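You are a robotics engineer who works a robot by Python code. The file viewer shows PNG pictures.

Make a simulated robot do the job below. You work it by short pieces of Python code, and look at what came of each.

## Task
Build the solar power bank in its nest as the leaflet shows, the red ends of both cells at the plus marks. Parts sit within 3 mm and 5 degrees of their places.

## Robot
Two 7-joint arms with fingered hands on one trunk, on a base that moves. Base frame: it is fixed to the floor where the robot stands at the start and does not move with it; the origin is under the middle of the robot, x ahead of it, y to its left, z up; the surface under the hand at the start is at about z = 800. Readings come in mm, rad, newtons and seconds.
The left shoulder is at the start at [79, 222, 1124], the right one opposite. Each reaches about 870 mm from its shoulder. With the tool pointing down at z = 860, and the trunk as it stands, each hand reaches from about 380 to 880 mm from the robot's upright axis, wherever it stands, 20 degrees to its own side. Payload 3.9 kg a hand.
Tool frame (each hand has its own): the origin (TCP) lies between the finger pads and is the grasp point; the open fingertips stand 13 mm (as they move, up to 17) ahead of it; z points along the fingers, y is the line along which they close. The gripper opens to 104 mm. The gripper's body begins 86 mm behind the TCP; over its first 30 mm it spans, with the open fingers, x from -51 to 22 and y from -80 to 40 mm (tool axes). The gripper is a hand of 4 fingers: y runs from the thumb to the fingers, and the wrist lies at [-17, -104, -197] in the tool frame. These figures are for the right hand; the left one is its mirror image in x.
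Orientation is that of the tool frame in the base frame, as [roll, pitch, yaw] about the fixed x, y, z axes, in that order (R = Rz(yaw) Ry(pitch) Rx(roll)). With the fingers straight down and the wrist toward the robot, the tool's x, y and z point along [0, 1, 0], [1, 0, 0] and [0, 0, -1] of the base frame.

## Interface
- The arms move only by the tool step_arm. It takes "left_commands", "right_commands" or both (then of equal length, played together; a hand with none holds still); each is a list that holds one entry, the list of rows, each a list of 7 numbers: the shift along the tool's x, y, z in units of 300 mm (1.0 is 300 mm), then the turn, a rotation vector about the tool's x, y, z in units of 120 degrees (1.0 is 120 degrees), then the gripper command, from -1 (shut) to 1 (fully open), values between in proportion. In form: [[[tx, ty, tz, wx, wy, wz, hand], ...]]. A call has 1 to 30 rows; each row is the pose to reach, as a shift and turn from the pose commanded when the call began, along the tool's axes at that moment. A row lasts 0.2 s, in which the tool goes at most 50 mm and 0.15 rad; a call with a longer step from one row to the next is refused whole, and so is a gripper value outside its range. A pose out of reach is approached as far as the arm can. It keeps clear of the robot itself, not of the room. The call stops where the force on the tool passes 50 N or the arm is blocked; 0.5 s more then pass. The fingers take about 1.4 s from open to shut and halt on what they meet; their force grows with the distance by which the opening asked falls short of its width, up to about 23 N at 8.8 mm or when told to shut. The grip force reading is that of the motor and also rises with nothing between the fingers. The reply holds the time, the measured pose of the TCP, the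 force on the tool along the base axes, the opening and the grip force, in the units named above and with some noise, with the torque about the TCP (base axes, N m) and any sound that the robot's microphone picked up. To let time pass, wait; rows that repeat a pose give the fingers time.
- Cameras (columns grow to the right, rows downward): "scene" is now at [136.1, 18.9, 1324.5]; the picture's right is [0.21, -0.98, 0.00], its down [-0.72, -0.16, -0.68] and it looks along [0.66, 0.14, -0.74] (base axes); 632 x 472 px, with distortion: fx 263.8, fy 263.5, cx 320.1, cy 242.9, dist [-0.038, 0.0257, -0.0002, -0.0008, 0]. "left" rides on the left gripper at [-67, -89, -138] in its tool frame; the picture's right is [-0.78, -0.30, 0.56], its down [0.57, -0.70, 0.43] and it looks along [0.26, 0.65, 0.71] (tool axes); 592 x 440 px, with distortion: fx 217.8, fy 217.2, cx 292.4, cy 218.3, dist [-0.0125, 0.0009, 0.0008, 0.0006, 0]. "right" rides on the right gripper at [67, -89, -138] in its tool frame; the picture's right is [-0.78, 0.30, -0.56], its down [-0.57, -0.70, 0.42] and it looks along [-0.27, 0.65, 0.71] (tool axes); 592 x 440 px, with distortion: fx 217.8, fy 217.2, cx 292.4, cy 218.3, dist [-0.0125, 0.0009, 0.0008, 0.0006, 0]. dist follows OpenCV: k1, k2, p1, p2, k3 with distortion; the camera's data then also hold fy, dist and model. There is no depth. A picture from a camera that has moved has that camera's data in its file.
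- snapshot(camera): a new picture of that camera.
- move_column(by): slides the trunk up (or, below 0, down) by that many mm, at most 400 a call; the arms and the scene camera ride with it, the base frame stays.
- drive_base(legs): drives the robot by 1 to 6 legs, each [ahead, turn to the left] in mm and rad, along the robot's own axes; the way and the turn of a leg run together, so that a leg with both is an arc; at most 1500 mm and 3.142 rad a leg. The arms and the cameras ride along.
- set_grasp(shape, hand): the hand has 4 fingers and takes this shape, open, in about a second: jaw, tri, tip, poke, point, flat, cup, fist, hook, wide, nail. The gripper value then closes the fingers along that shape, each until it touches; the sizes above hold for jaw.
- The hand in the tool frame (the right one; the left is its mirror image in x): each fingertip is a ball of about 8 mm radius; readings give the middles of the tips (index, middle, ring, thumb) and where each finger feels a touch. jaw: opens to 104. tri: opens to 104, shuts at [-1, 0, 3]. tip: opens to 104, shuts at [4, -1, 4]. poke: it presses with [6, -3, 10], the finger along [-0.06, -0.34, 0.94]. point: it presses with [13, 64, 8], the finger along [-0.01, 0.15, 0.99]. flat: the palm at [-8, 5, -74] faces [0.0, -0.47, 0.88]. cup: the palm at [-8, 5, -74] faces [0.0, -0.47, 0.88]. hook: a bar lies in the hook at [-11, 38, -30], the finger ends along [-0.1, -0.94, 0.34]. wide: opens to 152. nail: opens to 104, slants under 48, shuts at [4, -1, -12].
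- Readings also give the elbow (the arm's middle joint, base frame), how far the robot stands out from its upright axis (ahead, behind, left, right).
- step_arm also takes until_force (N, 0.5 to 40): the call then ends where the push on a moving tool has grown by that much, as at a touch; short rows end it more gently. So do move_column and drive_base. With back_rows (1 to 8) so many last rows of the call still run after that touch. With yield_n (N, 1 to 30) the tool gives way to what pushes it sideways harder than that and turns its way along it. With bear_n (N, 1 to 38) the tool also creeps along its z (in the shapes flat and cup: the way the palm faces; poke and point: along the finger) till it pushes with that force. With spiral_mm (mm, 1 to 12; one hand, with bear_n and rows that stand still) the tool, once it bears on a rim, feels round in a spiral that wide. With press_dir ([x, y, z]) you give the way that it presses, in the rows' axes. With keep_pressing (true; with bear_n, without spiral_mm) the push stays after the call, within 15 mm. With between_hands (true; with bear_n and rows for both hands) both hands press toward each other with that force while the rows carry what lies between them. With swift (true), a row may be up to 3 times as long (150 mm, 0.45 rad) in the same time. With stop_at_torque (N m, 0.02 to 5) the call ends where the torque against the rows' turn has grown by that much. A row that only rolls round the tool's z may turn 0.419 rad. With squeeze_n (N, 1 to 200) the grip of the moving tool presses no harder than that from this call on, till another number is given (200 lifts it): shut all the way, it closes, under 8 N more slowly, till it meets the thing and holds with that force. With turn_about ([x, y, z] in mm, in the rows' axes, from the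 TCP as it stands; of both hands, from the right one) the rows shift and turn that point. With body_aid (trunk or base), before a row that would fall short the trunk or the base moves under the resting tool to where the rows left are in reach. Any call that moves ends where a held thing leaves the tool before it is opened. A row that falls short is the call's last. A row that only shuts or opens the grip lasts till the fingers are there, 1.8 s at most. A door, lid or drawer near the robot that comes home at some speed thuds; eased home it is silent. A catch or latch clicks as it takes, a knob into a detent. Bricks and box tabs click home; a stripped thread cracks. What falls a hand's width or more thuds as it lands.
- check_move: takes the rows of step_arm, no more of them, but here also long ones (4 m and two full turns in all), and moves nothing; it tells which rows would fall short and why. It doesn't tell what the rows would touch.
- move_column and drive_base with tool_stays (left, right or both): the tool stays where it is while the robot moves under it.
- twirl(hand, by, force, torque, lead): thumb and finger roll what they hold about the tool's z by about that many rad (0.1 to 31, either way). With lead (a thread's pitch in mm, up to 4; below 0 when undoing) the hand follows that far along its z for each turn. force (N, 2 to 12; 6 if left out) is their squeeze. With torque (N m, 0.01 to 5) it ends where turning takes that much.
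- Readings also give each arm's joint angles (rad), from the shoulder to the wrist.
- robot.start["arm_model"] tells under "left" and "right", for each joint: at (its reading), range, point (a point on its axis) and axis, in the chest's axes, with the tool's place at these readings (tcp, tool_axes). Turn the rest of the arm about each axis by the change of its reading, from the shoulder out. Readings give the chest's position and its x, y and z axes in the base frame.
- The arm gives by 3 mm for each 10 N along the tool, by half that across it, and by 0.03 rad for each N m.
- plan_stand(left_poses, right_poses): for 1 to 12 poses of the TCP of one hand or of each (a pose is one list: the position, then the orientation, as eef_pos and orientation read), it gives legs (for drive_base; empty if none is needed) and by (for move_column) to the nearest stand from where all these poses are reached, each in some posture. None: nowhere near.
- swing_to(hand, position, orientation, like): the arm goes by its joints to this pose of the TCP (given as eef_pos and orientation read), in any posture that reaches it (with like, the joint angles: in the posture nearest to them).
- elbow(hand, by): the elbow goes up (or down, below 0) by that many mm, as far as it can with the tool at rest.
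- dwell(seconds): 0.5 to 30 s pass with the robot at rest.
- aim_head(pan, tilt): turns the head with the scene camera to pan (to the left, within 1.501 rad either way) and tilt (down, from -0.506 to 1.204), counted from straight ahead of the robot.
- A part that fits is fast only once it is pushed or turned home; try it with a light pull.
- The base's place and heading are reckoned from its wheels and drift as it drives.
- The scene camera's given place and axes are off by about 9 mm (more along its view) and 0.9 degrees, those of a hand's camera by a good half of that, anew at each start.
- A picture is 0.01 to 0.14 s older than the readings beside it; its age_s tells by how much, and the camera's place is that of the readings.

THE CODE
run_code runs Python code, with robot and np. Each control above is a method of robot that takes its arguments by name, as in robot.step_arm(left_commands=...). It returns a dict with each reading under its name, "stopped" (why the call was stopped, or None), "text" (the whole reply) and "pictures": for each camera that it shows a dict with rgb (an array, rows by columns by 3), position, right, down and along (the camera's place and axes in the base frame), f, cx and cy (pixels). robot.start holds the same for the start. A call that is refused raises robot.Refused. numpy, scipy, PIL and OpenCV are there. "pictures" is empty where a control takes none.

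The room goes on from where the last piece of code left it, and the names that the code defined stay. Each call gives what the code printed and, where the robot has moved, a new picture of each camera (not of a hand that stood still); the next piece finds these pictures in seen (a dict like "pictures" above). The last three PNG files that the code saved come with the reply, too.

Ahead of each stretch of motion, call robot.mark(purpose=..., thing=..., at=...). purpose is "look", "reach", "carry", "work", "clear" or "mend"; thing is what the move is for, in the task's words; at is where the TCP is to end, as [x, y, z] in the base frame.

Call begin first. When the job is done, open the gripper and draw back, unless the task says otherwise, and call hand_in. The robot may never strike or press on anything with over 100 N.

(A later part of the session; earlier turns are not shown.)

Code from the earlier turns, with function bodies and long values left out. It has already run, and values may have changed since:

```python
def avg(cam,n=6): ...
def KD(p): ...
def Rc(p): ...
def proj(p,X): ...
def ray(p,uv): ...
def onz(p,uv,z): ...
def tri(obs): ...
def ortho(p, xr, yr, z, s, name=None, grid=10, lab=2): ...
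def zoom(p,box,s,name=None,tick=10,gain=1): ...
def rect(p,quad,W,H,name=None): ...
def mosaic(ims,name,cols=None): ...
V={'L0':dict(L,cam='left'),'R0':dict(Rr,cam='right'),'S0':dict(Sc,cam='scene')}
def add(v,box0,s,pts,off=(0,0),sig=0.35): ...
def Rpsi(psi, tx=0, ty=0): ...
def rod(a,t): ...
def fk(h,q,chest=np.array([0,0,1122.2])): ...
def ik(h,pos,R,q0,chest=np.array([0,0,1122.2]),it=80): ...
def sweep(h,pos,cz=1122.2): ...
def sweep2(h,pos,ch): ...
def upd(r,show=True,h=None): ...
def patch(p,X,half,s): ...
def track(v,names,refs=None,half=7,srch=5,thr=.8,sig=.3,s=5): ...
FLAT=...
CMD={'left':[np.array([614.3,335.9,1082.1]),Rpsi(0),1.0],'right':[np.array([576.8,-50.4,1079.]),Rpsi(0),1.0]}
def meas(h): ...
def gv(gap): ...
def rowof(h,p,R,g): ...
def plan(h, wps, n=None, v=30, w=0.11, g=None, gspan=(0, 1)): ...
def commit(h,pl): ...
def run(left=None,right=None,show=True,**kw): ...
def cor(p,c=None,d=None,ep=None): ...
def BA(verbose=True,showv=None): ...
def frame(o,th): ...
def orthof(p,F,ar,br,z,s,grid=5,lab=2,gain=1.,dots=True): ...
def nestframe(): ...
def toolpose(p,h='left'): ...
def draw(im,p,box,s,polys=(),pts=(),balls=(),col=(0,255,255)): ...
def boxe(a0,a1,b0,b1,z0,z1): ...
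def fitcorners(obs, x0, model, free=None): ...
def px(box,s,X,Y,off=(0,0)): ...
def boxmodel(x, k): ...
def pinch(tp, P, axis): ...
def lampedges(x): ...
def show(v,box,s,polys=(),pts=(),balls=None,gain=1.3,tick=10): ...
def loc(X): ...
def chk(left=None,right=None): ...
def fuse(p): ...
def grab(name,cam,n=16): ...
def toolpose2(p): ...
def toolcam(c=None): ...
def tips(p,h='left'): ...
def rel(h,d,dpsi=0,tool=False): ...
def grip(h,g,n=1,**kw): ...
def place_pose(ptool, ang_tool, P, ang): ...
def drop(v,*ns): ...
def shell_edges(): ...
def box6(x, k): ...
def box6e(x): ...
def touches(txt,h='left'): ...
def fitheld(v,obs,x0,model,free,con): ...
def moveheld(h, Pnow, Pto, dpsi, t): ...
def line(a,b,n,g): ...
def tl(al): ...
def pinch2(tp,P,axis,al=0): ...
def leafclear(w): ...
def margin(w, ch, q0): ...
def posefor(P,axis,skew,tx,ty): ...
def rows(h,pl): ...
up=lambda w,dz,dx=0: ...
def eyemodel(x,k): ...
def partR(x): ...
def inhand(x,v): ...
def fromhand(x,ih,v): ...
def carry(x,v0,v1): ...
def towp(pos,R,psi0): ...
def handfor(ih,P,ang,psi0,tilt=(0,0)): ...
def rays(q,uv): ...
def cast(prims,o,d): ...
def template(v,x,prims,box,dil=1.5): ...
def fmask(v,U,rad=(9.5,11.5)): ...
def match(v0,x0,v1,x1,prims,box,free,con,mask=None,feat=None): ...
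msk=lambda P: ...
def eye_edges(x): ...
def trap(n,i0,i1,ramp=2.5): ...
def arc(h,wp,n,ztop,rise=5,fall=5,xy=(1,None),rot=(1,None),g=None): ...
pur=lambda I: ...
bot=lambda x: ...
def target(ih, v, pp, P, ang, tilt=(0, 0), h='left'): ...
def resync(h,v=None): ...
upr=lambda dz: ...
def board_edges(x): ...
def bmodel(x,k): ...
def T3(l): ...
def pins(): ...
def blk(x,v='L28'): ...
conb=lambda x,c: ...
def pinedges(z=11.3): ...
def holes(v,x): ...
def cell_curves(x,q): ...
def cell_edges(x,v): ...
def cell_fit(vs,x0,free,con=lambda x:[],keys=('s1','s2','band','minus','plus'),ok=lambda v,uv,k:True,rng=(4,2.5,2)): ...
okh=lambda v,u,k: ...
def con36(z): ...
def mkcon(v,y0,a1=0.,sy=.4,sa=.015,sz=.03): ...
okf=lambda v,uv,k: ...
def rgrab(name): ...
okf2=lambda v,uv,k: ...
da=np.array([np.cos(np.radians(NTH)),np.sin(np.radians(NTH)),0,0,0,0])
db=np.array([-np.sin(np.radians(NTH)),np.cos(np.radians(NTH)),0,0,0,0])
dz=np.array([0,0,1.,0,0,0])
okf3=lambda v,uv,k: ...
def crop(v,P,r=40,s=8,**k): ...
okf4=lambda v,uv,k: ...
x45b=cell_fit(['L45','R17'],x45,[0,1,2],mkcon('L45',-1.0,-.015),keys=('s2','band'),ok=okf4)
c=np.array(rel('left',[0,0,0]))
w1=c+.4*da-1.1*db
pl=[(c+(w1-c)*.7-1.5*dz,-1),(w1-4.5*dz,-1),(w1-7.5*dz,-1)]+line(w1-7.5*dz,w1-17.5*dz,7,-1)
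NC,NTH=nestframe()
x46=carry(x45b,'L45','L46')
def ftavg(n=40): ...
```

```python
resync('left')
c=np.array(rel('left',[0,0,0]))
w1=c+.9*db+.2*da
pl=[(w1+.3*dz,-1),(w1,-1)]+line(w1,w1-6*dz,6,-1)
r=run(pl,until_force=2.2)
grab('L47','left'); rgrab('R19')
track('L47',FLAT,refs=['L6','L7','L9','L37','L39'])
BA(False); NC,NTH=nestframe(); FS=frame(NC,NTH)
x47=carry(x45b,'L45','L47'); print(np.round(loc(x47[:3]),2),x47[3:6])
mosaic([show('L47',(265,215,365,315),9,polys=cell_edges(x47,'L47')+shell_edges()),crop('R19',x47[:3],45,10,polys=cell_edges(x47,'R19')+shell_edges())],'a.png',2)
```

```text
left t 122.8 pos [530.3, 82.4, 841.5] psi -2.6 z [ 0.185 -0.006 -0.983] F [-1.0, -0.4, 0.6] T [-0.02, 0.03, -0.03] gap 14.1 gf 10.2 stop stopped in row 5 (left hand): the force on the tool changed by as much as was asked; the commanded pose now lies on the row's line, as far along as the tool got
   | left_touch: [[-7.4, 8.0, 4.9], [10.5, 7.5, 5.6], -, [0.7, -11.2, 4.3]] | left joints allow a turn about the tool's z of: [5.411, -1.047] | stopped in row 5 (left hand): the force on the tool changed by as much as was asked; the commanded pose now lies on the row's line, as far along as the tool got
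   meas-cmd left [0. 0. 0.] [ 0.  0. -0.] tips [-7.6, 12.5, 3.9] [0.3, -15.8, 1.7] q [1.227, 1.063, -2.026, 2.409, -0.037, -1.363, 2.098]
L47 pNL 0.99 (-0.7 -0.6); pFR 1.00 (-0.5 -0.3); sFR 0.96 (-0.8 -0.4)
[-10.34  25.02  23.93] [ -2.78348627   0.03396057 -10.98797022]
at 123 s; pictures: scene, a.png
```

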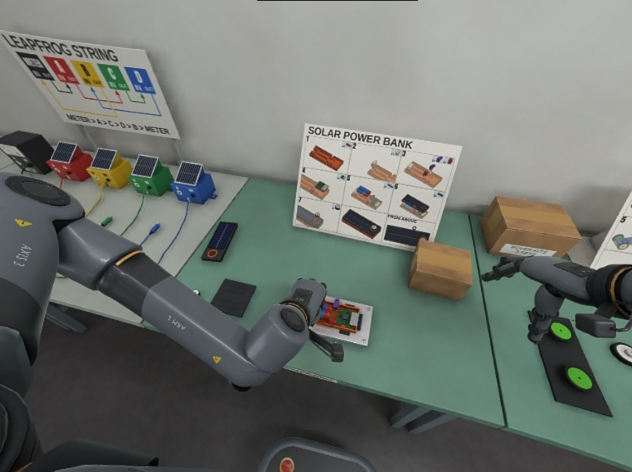

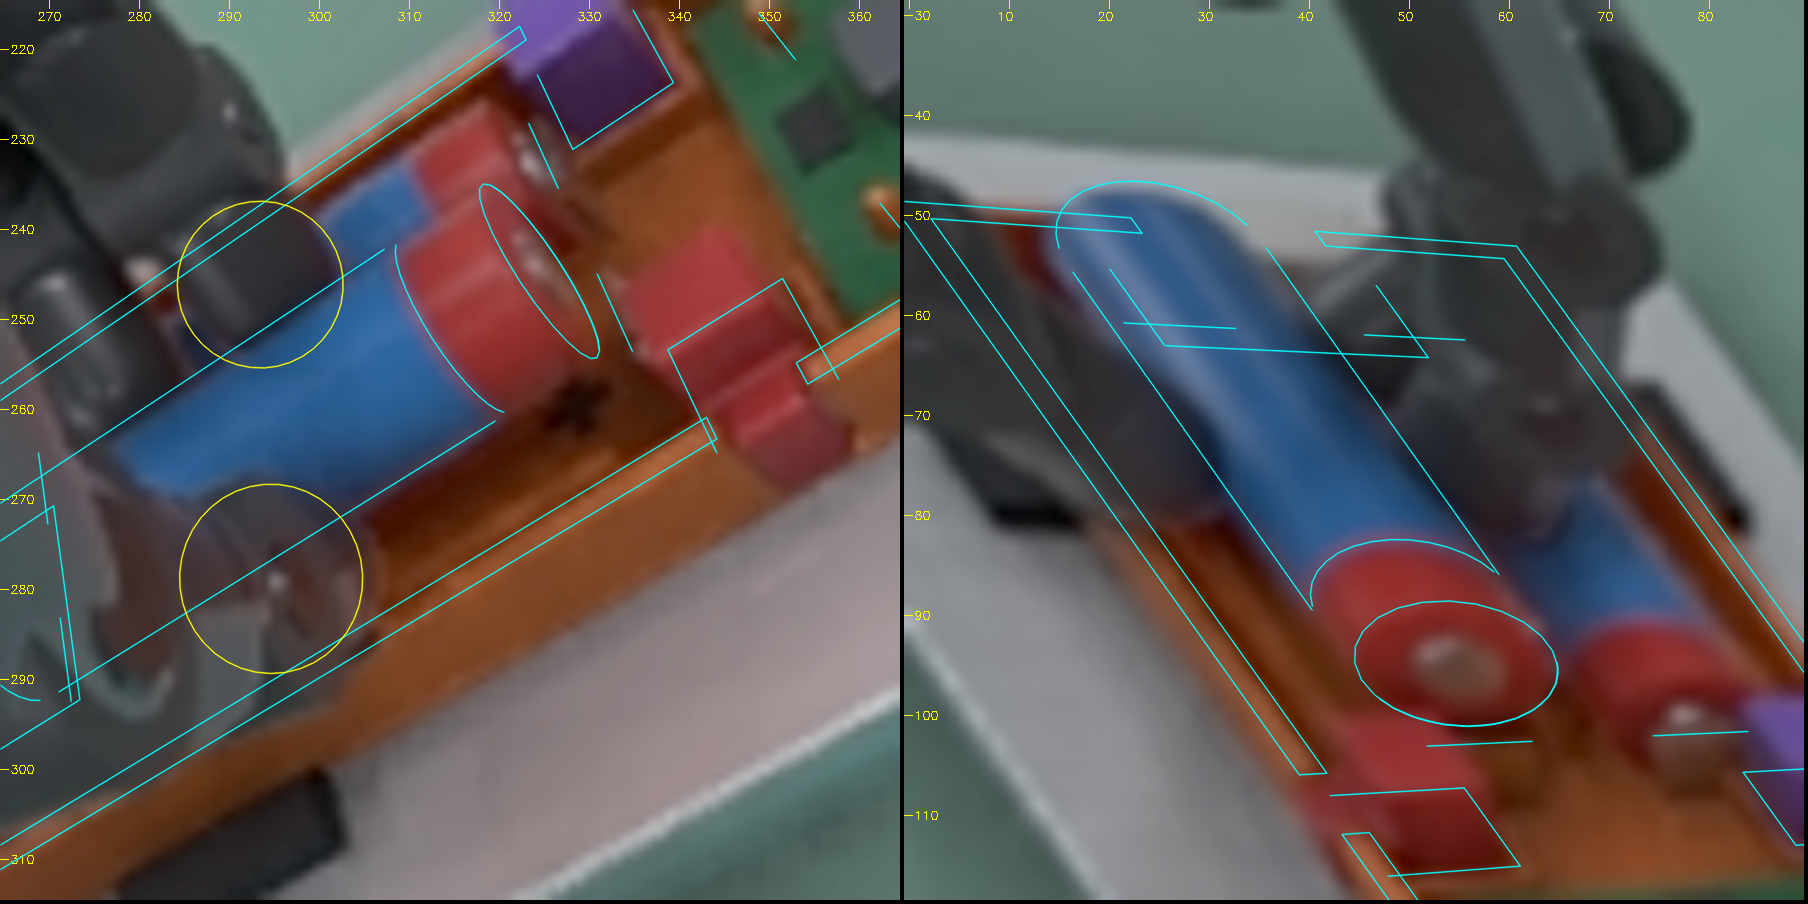

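```python
resync('left')
c=np.array(rel('left',[0,0,0])); ihc=inhand(x47,'L47')
w1=c.copy(); w1[4]=-7.0
w1[:3]+= Rpsi(*c[3:])@ihc[0]-Rpsi(*w1[3:])@ihc[0]
w1=w1-.55*db-.4*da
pl=[((c+w1)/2+.2*dz,-1),(w1,-1)]+line(w1,w1-5*dz,5,-1)
r=run(pl,until_force=2.2)
grab('L48','left'); rgrab('R20')
track('L48',FLAT,refs=['L6','L7','L9','L37','L39'])
BA(False); NC,NTH=nestframe(); FS=frame(NC,NTH)
x48=carry(x45b,'L45','L48'); print(np.round(loc(x48[:3]),2),x48[3:6])
mosaic([show('L48',(265,215,365,315),9,polys=cell_edges(x48,'L48')+shell_edges()),crop('R20',x48[:3],45,10,polys=cell_edges(x48,'R20')+shell_edges())],'a.png',2)
```

```text
left t 124.4 pos [531.4, 82.4, 840.9] psi -2.5 z [ 0.124 -0.005 -0.992] F [-0.7, -0.3, 0.4] T [0.0, 0.03, 0.02] gap 14.1 gf 10.1 stop stopped in row 5 (left hand): the force on the tool changed by as much as was asked; the commanded pose now lies on the row's line, as far along as the tool got
   | left_touch: [[-8.4, 7.5, 6.1], [10.5, 7.0, 5.0], -, [-0.1, -10.0, 5.2]] | left joints allow a turn about the tool's z of: [5.236, -1.222] | stopped in row 5 (left hand): the force on the tool changed by as much as was asked; the commanded pose now lies on the row's line, as far along as the tool got
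   meas-cmd left [0. 0. 0.] [-0.12 -0.13  0.12] tips [-7.6, 12.5, 3.9] [0.3, -15.8, 1.7] q [1.243, 1.077, -2.0, 2.416, 0.054, -1.321, 2.065]
L48 pNL 0.99 (0.1 -0.2); pFR 1.00 (0.3 -0.1); sFR 0.97 (0.2 -0.1)
[-10.81  24.97  23.06] [-2.70665219 -0.08152621 -7.40097971]
at 124 s; pictures: scene, left, a.png
```

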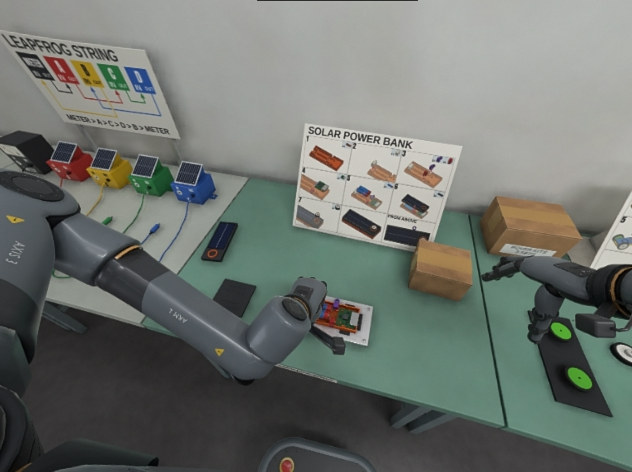

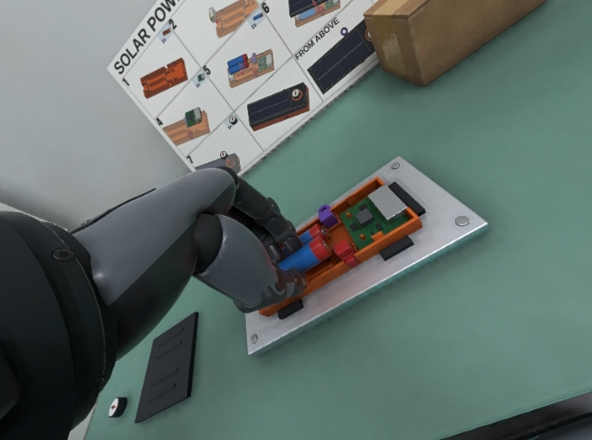

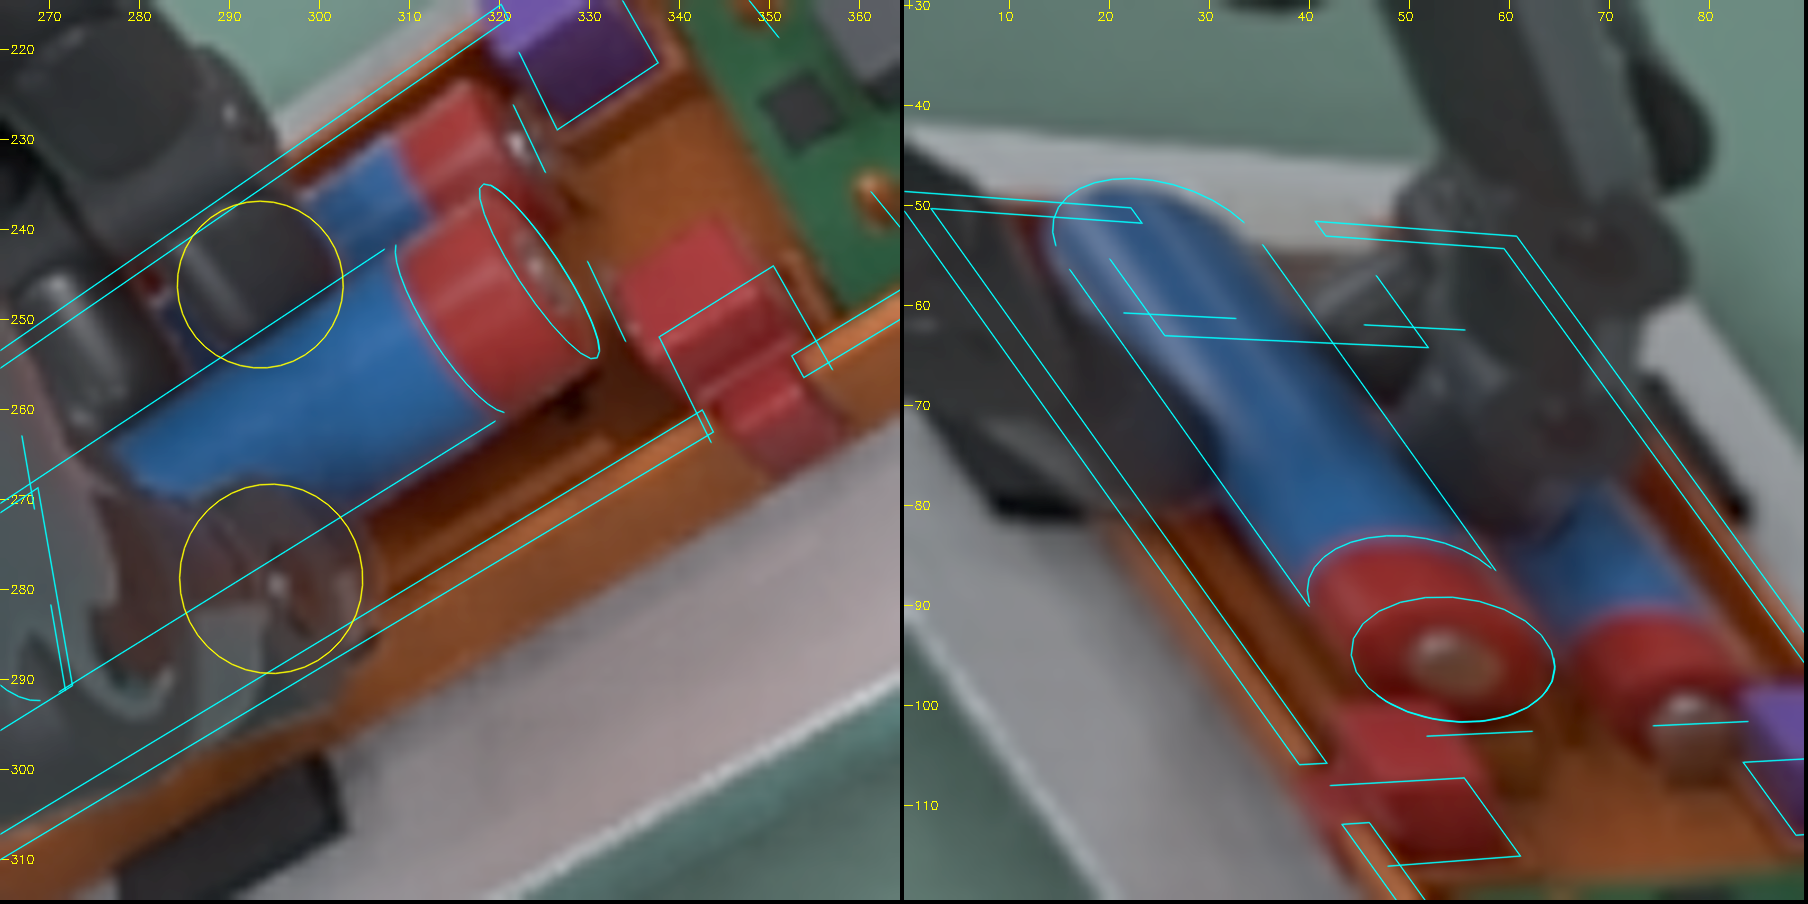

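```python
resync('left')
c=np.array(rel('left',[0,0,0]))-.3*db
r=run([(c,gv(21.5)),(c+.6*dz,gv(21.5)),(c+1.5*dz,gv(21.5))])
grab('L49','left'); rgrab('R21')
track('L49',FLAT,refs=['L6','L7','L9','L37','L39'])
BA(False); NC,NTH=nestframe(); FS=frame(NC,NTH)
xm2=np.array(list(FS((-10.6,24.4,17.5)))+[NTH,0,0,64,-22.7])
mosaic([show('L49',(265,215,365,315),9,polys=cell_edges(xm2,'L49')),crop('R21',xm2[:3],45,10,polys=cell_edges(xm2,'R21'))],'a.png',2)
```

```text
left t 125.9 pos [530.6, 83.3, 841.6] psi -2.5 z [ 0.126 -0.005 -0.992] F [-0.4, 0.2, 0.7] T [0.02, -0.02, 0.01] gap 20.8 gf 0.1 stop None
   | left_touch: [[-7.0, 18.2, 11.7], -, -, -] | left joints allow a turn about the tool's z of: [5.236, -1.222]
   meas-cmd left [-0.8  1.2 -0.8] [-0.   -0.11  0.  ] tips [-7.5, 16.9, 4.0] [-0.1, -18.5, 1.8] q [1.244, 1.079, -1.998, 2.419, 0.054, -1.323, 2.065]
L49 pNL 0.99 (-0.4 -0.2); pFR 1.00 (-0.1 0.3); sFR 0.97 (-0.3 0.4)
at 126 s; pictures: scene, left, a.png
```

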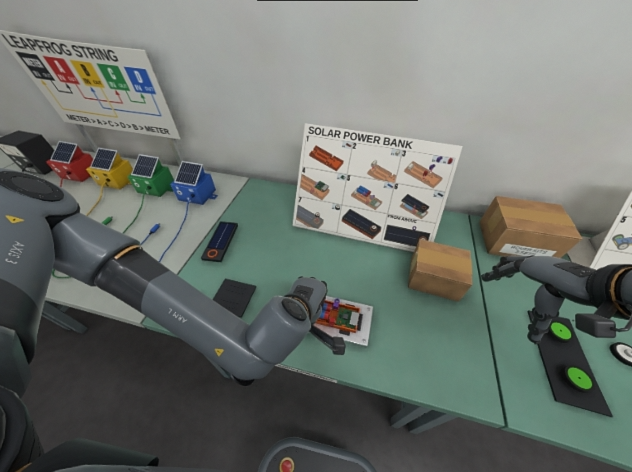

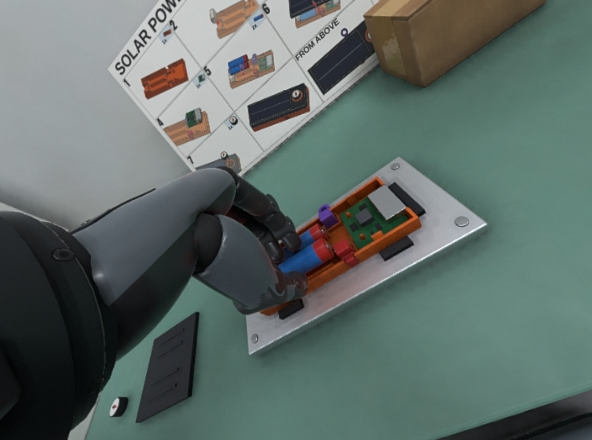

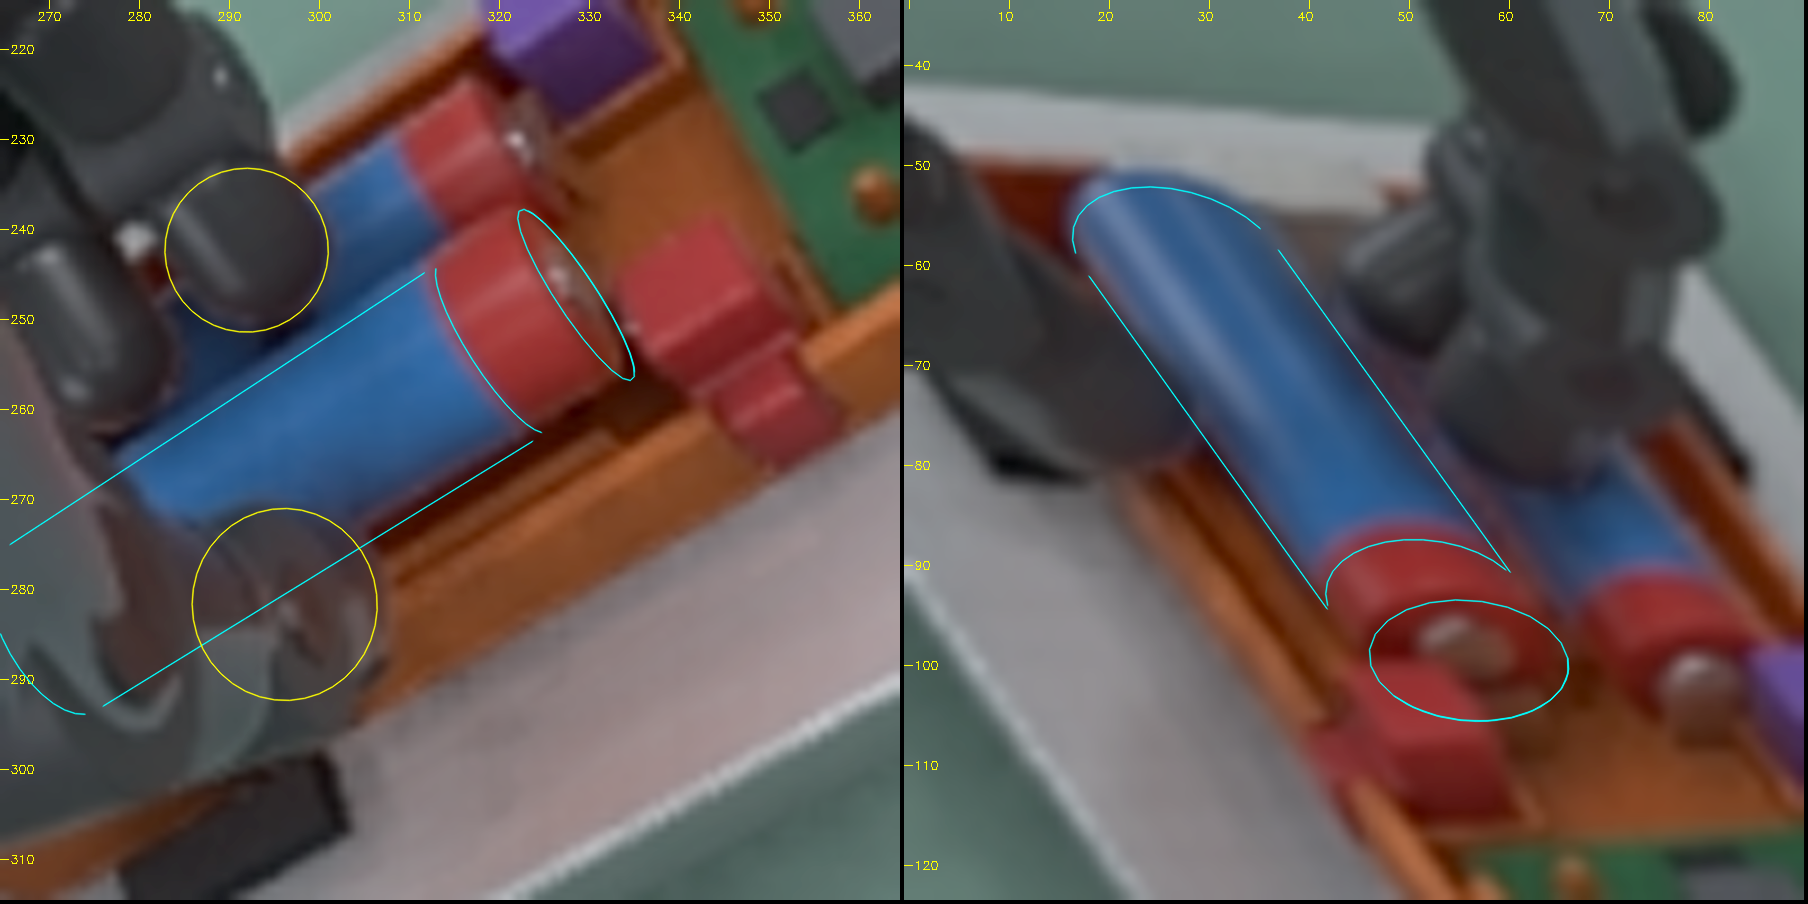

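```python
t,R=toolpose2(V['L49']); c=np.array(rel('left',[0,0,0])); off=t-c[:3]; print(off)
Pc=FS((-10.7,24.7,18.2))
wtop=np.array(list(Pc+[0,0,15.1+3.5]-Rpsi(-2.6)@np.array([0.5,-1.2,0])-off*[1,1,0])+[-2.6,0,0]); print(wtop, c)
robot.mark(purpose='work',thing='press the second cell home',at=list(wtop[:3]-[0,0,5.3]))
g0=CMD['left'][2]
wa=up(wtop,3.5)
pl=[(c+(wa-c)*np.array([.2,.2,.45,.3,.3,.3]),g0),(c+(wa-c)*np.array([.6,.6,.85,.7,.7,.7]),g0),(wa,g0),(wa,-1)]
r=run(pl,squeeze_n=200)
print(r['left_fingertips'])
if not r['stopped']:
    r=run([(wa,-1)]*8,bear_n=14)
    print(r['left_fingertips'])
grab('L50','left'); rgrab('R22')
xs2=np.array(list(FS((-10.6,24.4,12.8)))+[NTH,0,0,64,-22.7])
mosaic([show('L50',(265,215,365,315),9,polys=cell_edges(xs2,'L50')),crop('R22',xs2[:3],45,10,polys=cell_edges(xs2,'R22'))],'a.png',2)
```

```text
[-0.47135658  0.30010221 -0.70631518]
[532.98917837  81.12921592 847.14334541  -2.6          0.           0.        ] [531.38674542  82.10029295 842.4         -2.4520489   -7.13863321  -0.        ]
left t 128.5 pos [532.7, 81.0, 850.5] psi -2.9 z [ 0.007 -0.002 -1.   ] F [0.2, 0.3, 0.2] T [-0.02, 0.03, 0.01] gap 0.1 gf 21.7 stop None
   | left joints allow a turn about the tool's z of: [5.236, -1.222]
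   meas-cmd left [-0.3 -0.1 -0.1] [-0.14 -0.43 -0.25] tips [-8.0, 6.0, 3.1] [-0.4, -3.9, 2.0] q [1.304, 1.11, -1.937, 2.435, 0.274, -1.246, 1.974]
[[-8.0, 6.0, 3.1], [11.0, 3.5, 2.9], [29.6, -6.9, -54.5], [-0.4, -3.9, 2.0]]
left t 130.4 pos [532.7, 81.1, 842.4] psi -3.1 z [ 0.012 -0.001 -1.   ] F [-1.8, 1.5, 15.0] T [0.13, 0.1, -0.01] gap 0.1 gf 4.7 stop None
   | left_mean force: [-1.39, 1.1, 8.26] | left_touch: [-, [10.6, -3.2, 7.3], -, -] | right_mean force: [-0.05, -0.05, 0.1] | left joints allow a turn about the tool's z of: [5.061, -1.222] | heard: snap
   meas-cmd left [0. 0. 0.] [-0.03 -0.66 -0.48] tips [-6.8, 5.3, 3.4] [0.7, -5.1, 2.2] q [1.279, 1.093, -1.941, 2.409, 0.246, -1.241, 1.979]
[[-6.8, 5.3, 3.4], [10.6, 1.6, 0.7], [29.8, -5.8, -57.9], [0.7, -5.1, 2.2]]
at 130 s; pictures: scene, left, a.png
```

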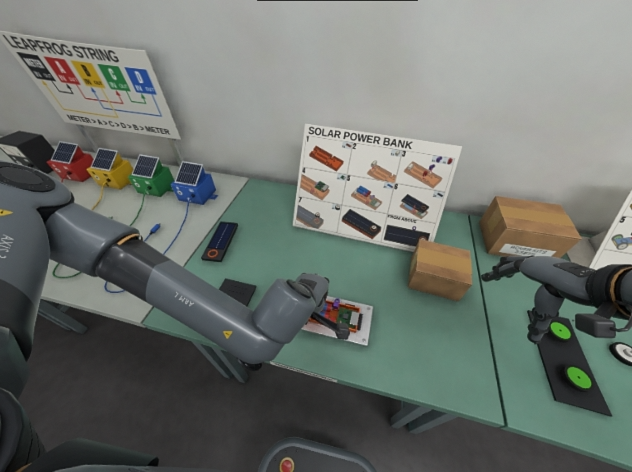

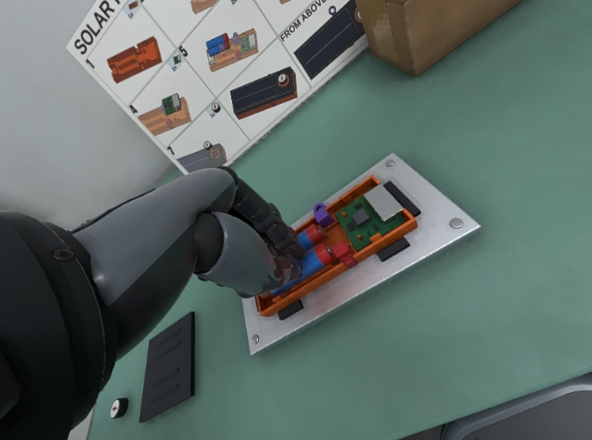

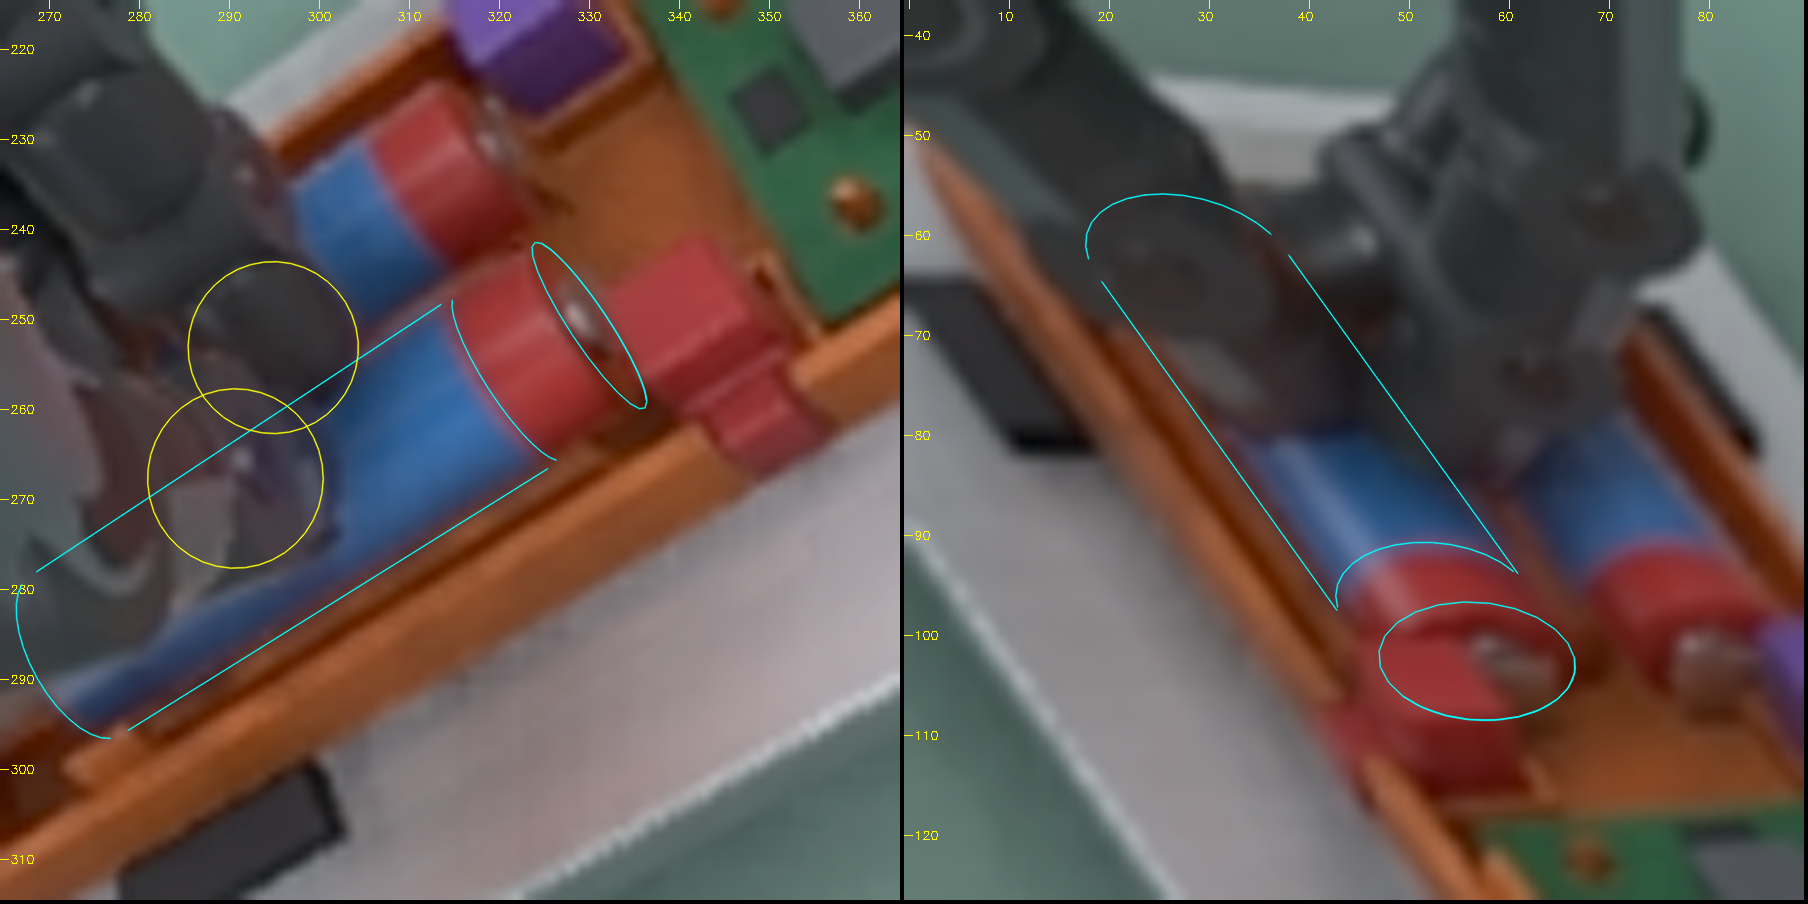

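```python
mosaic([show('L50',(150,0,390,190),5,balls=[],gain=1.3),show('L44',(200,0,400,110),5,balls=[],gain=1.3)],'a.png',1)
P=np.array([705,411,808.])
mosaic([crop(v,P,110,4,gain=1.7,tick=20) for v in ('L32','L33','L34','L36')],'b.png',2)
mosaic([crop(v,P,45,9,gain=1.7,tick=20) for v in ('L1','S10','L0','S0')],'c.png',2)
```

```text
at 130 s; pictures: a.png, b.png, c.png
```

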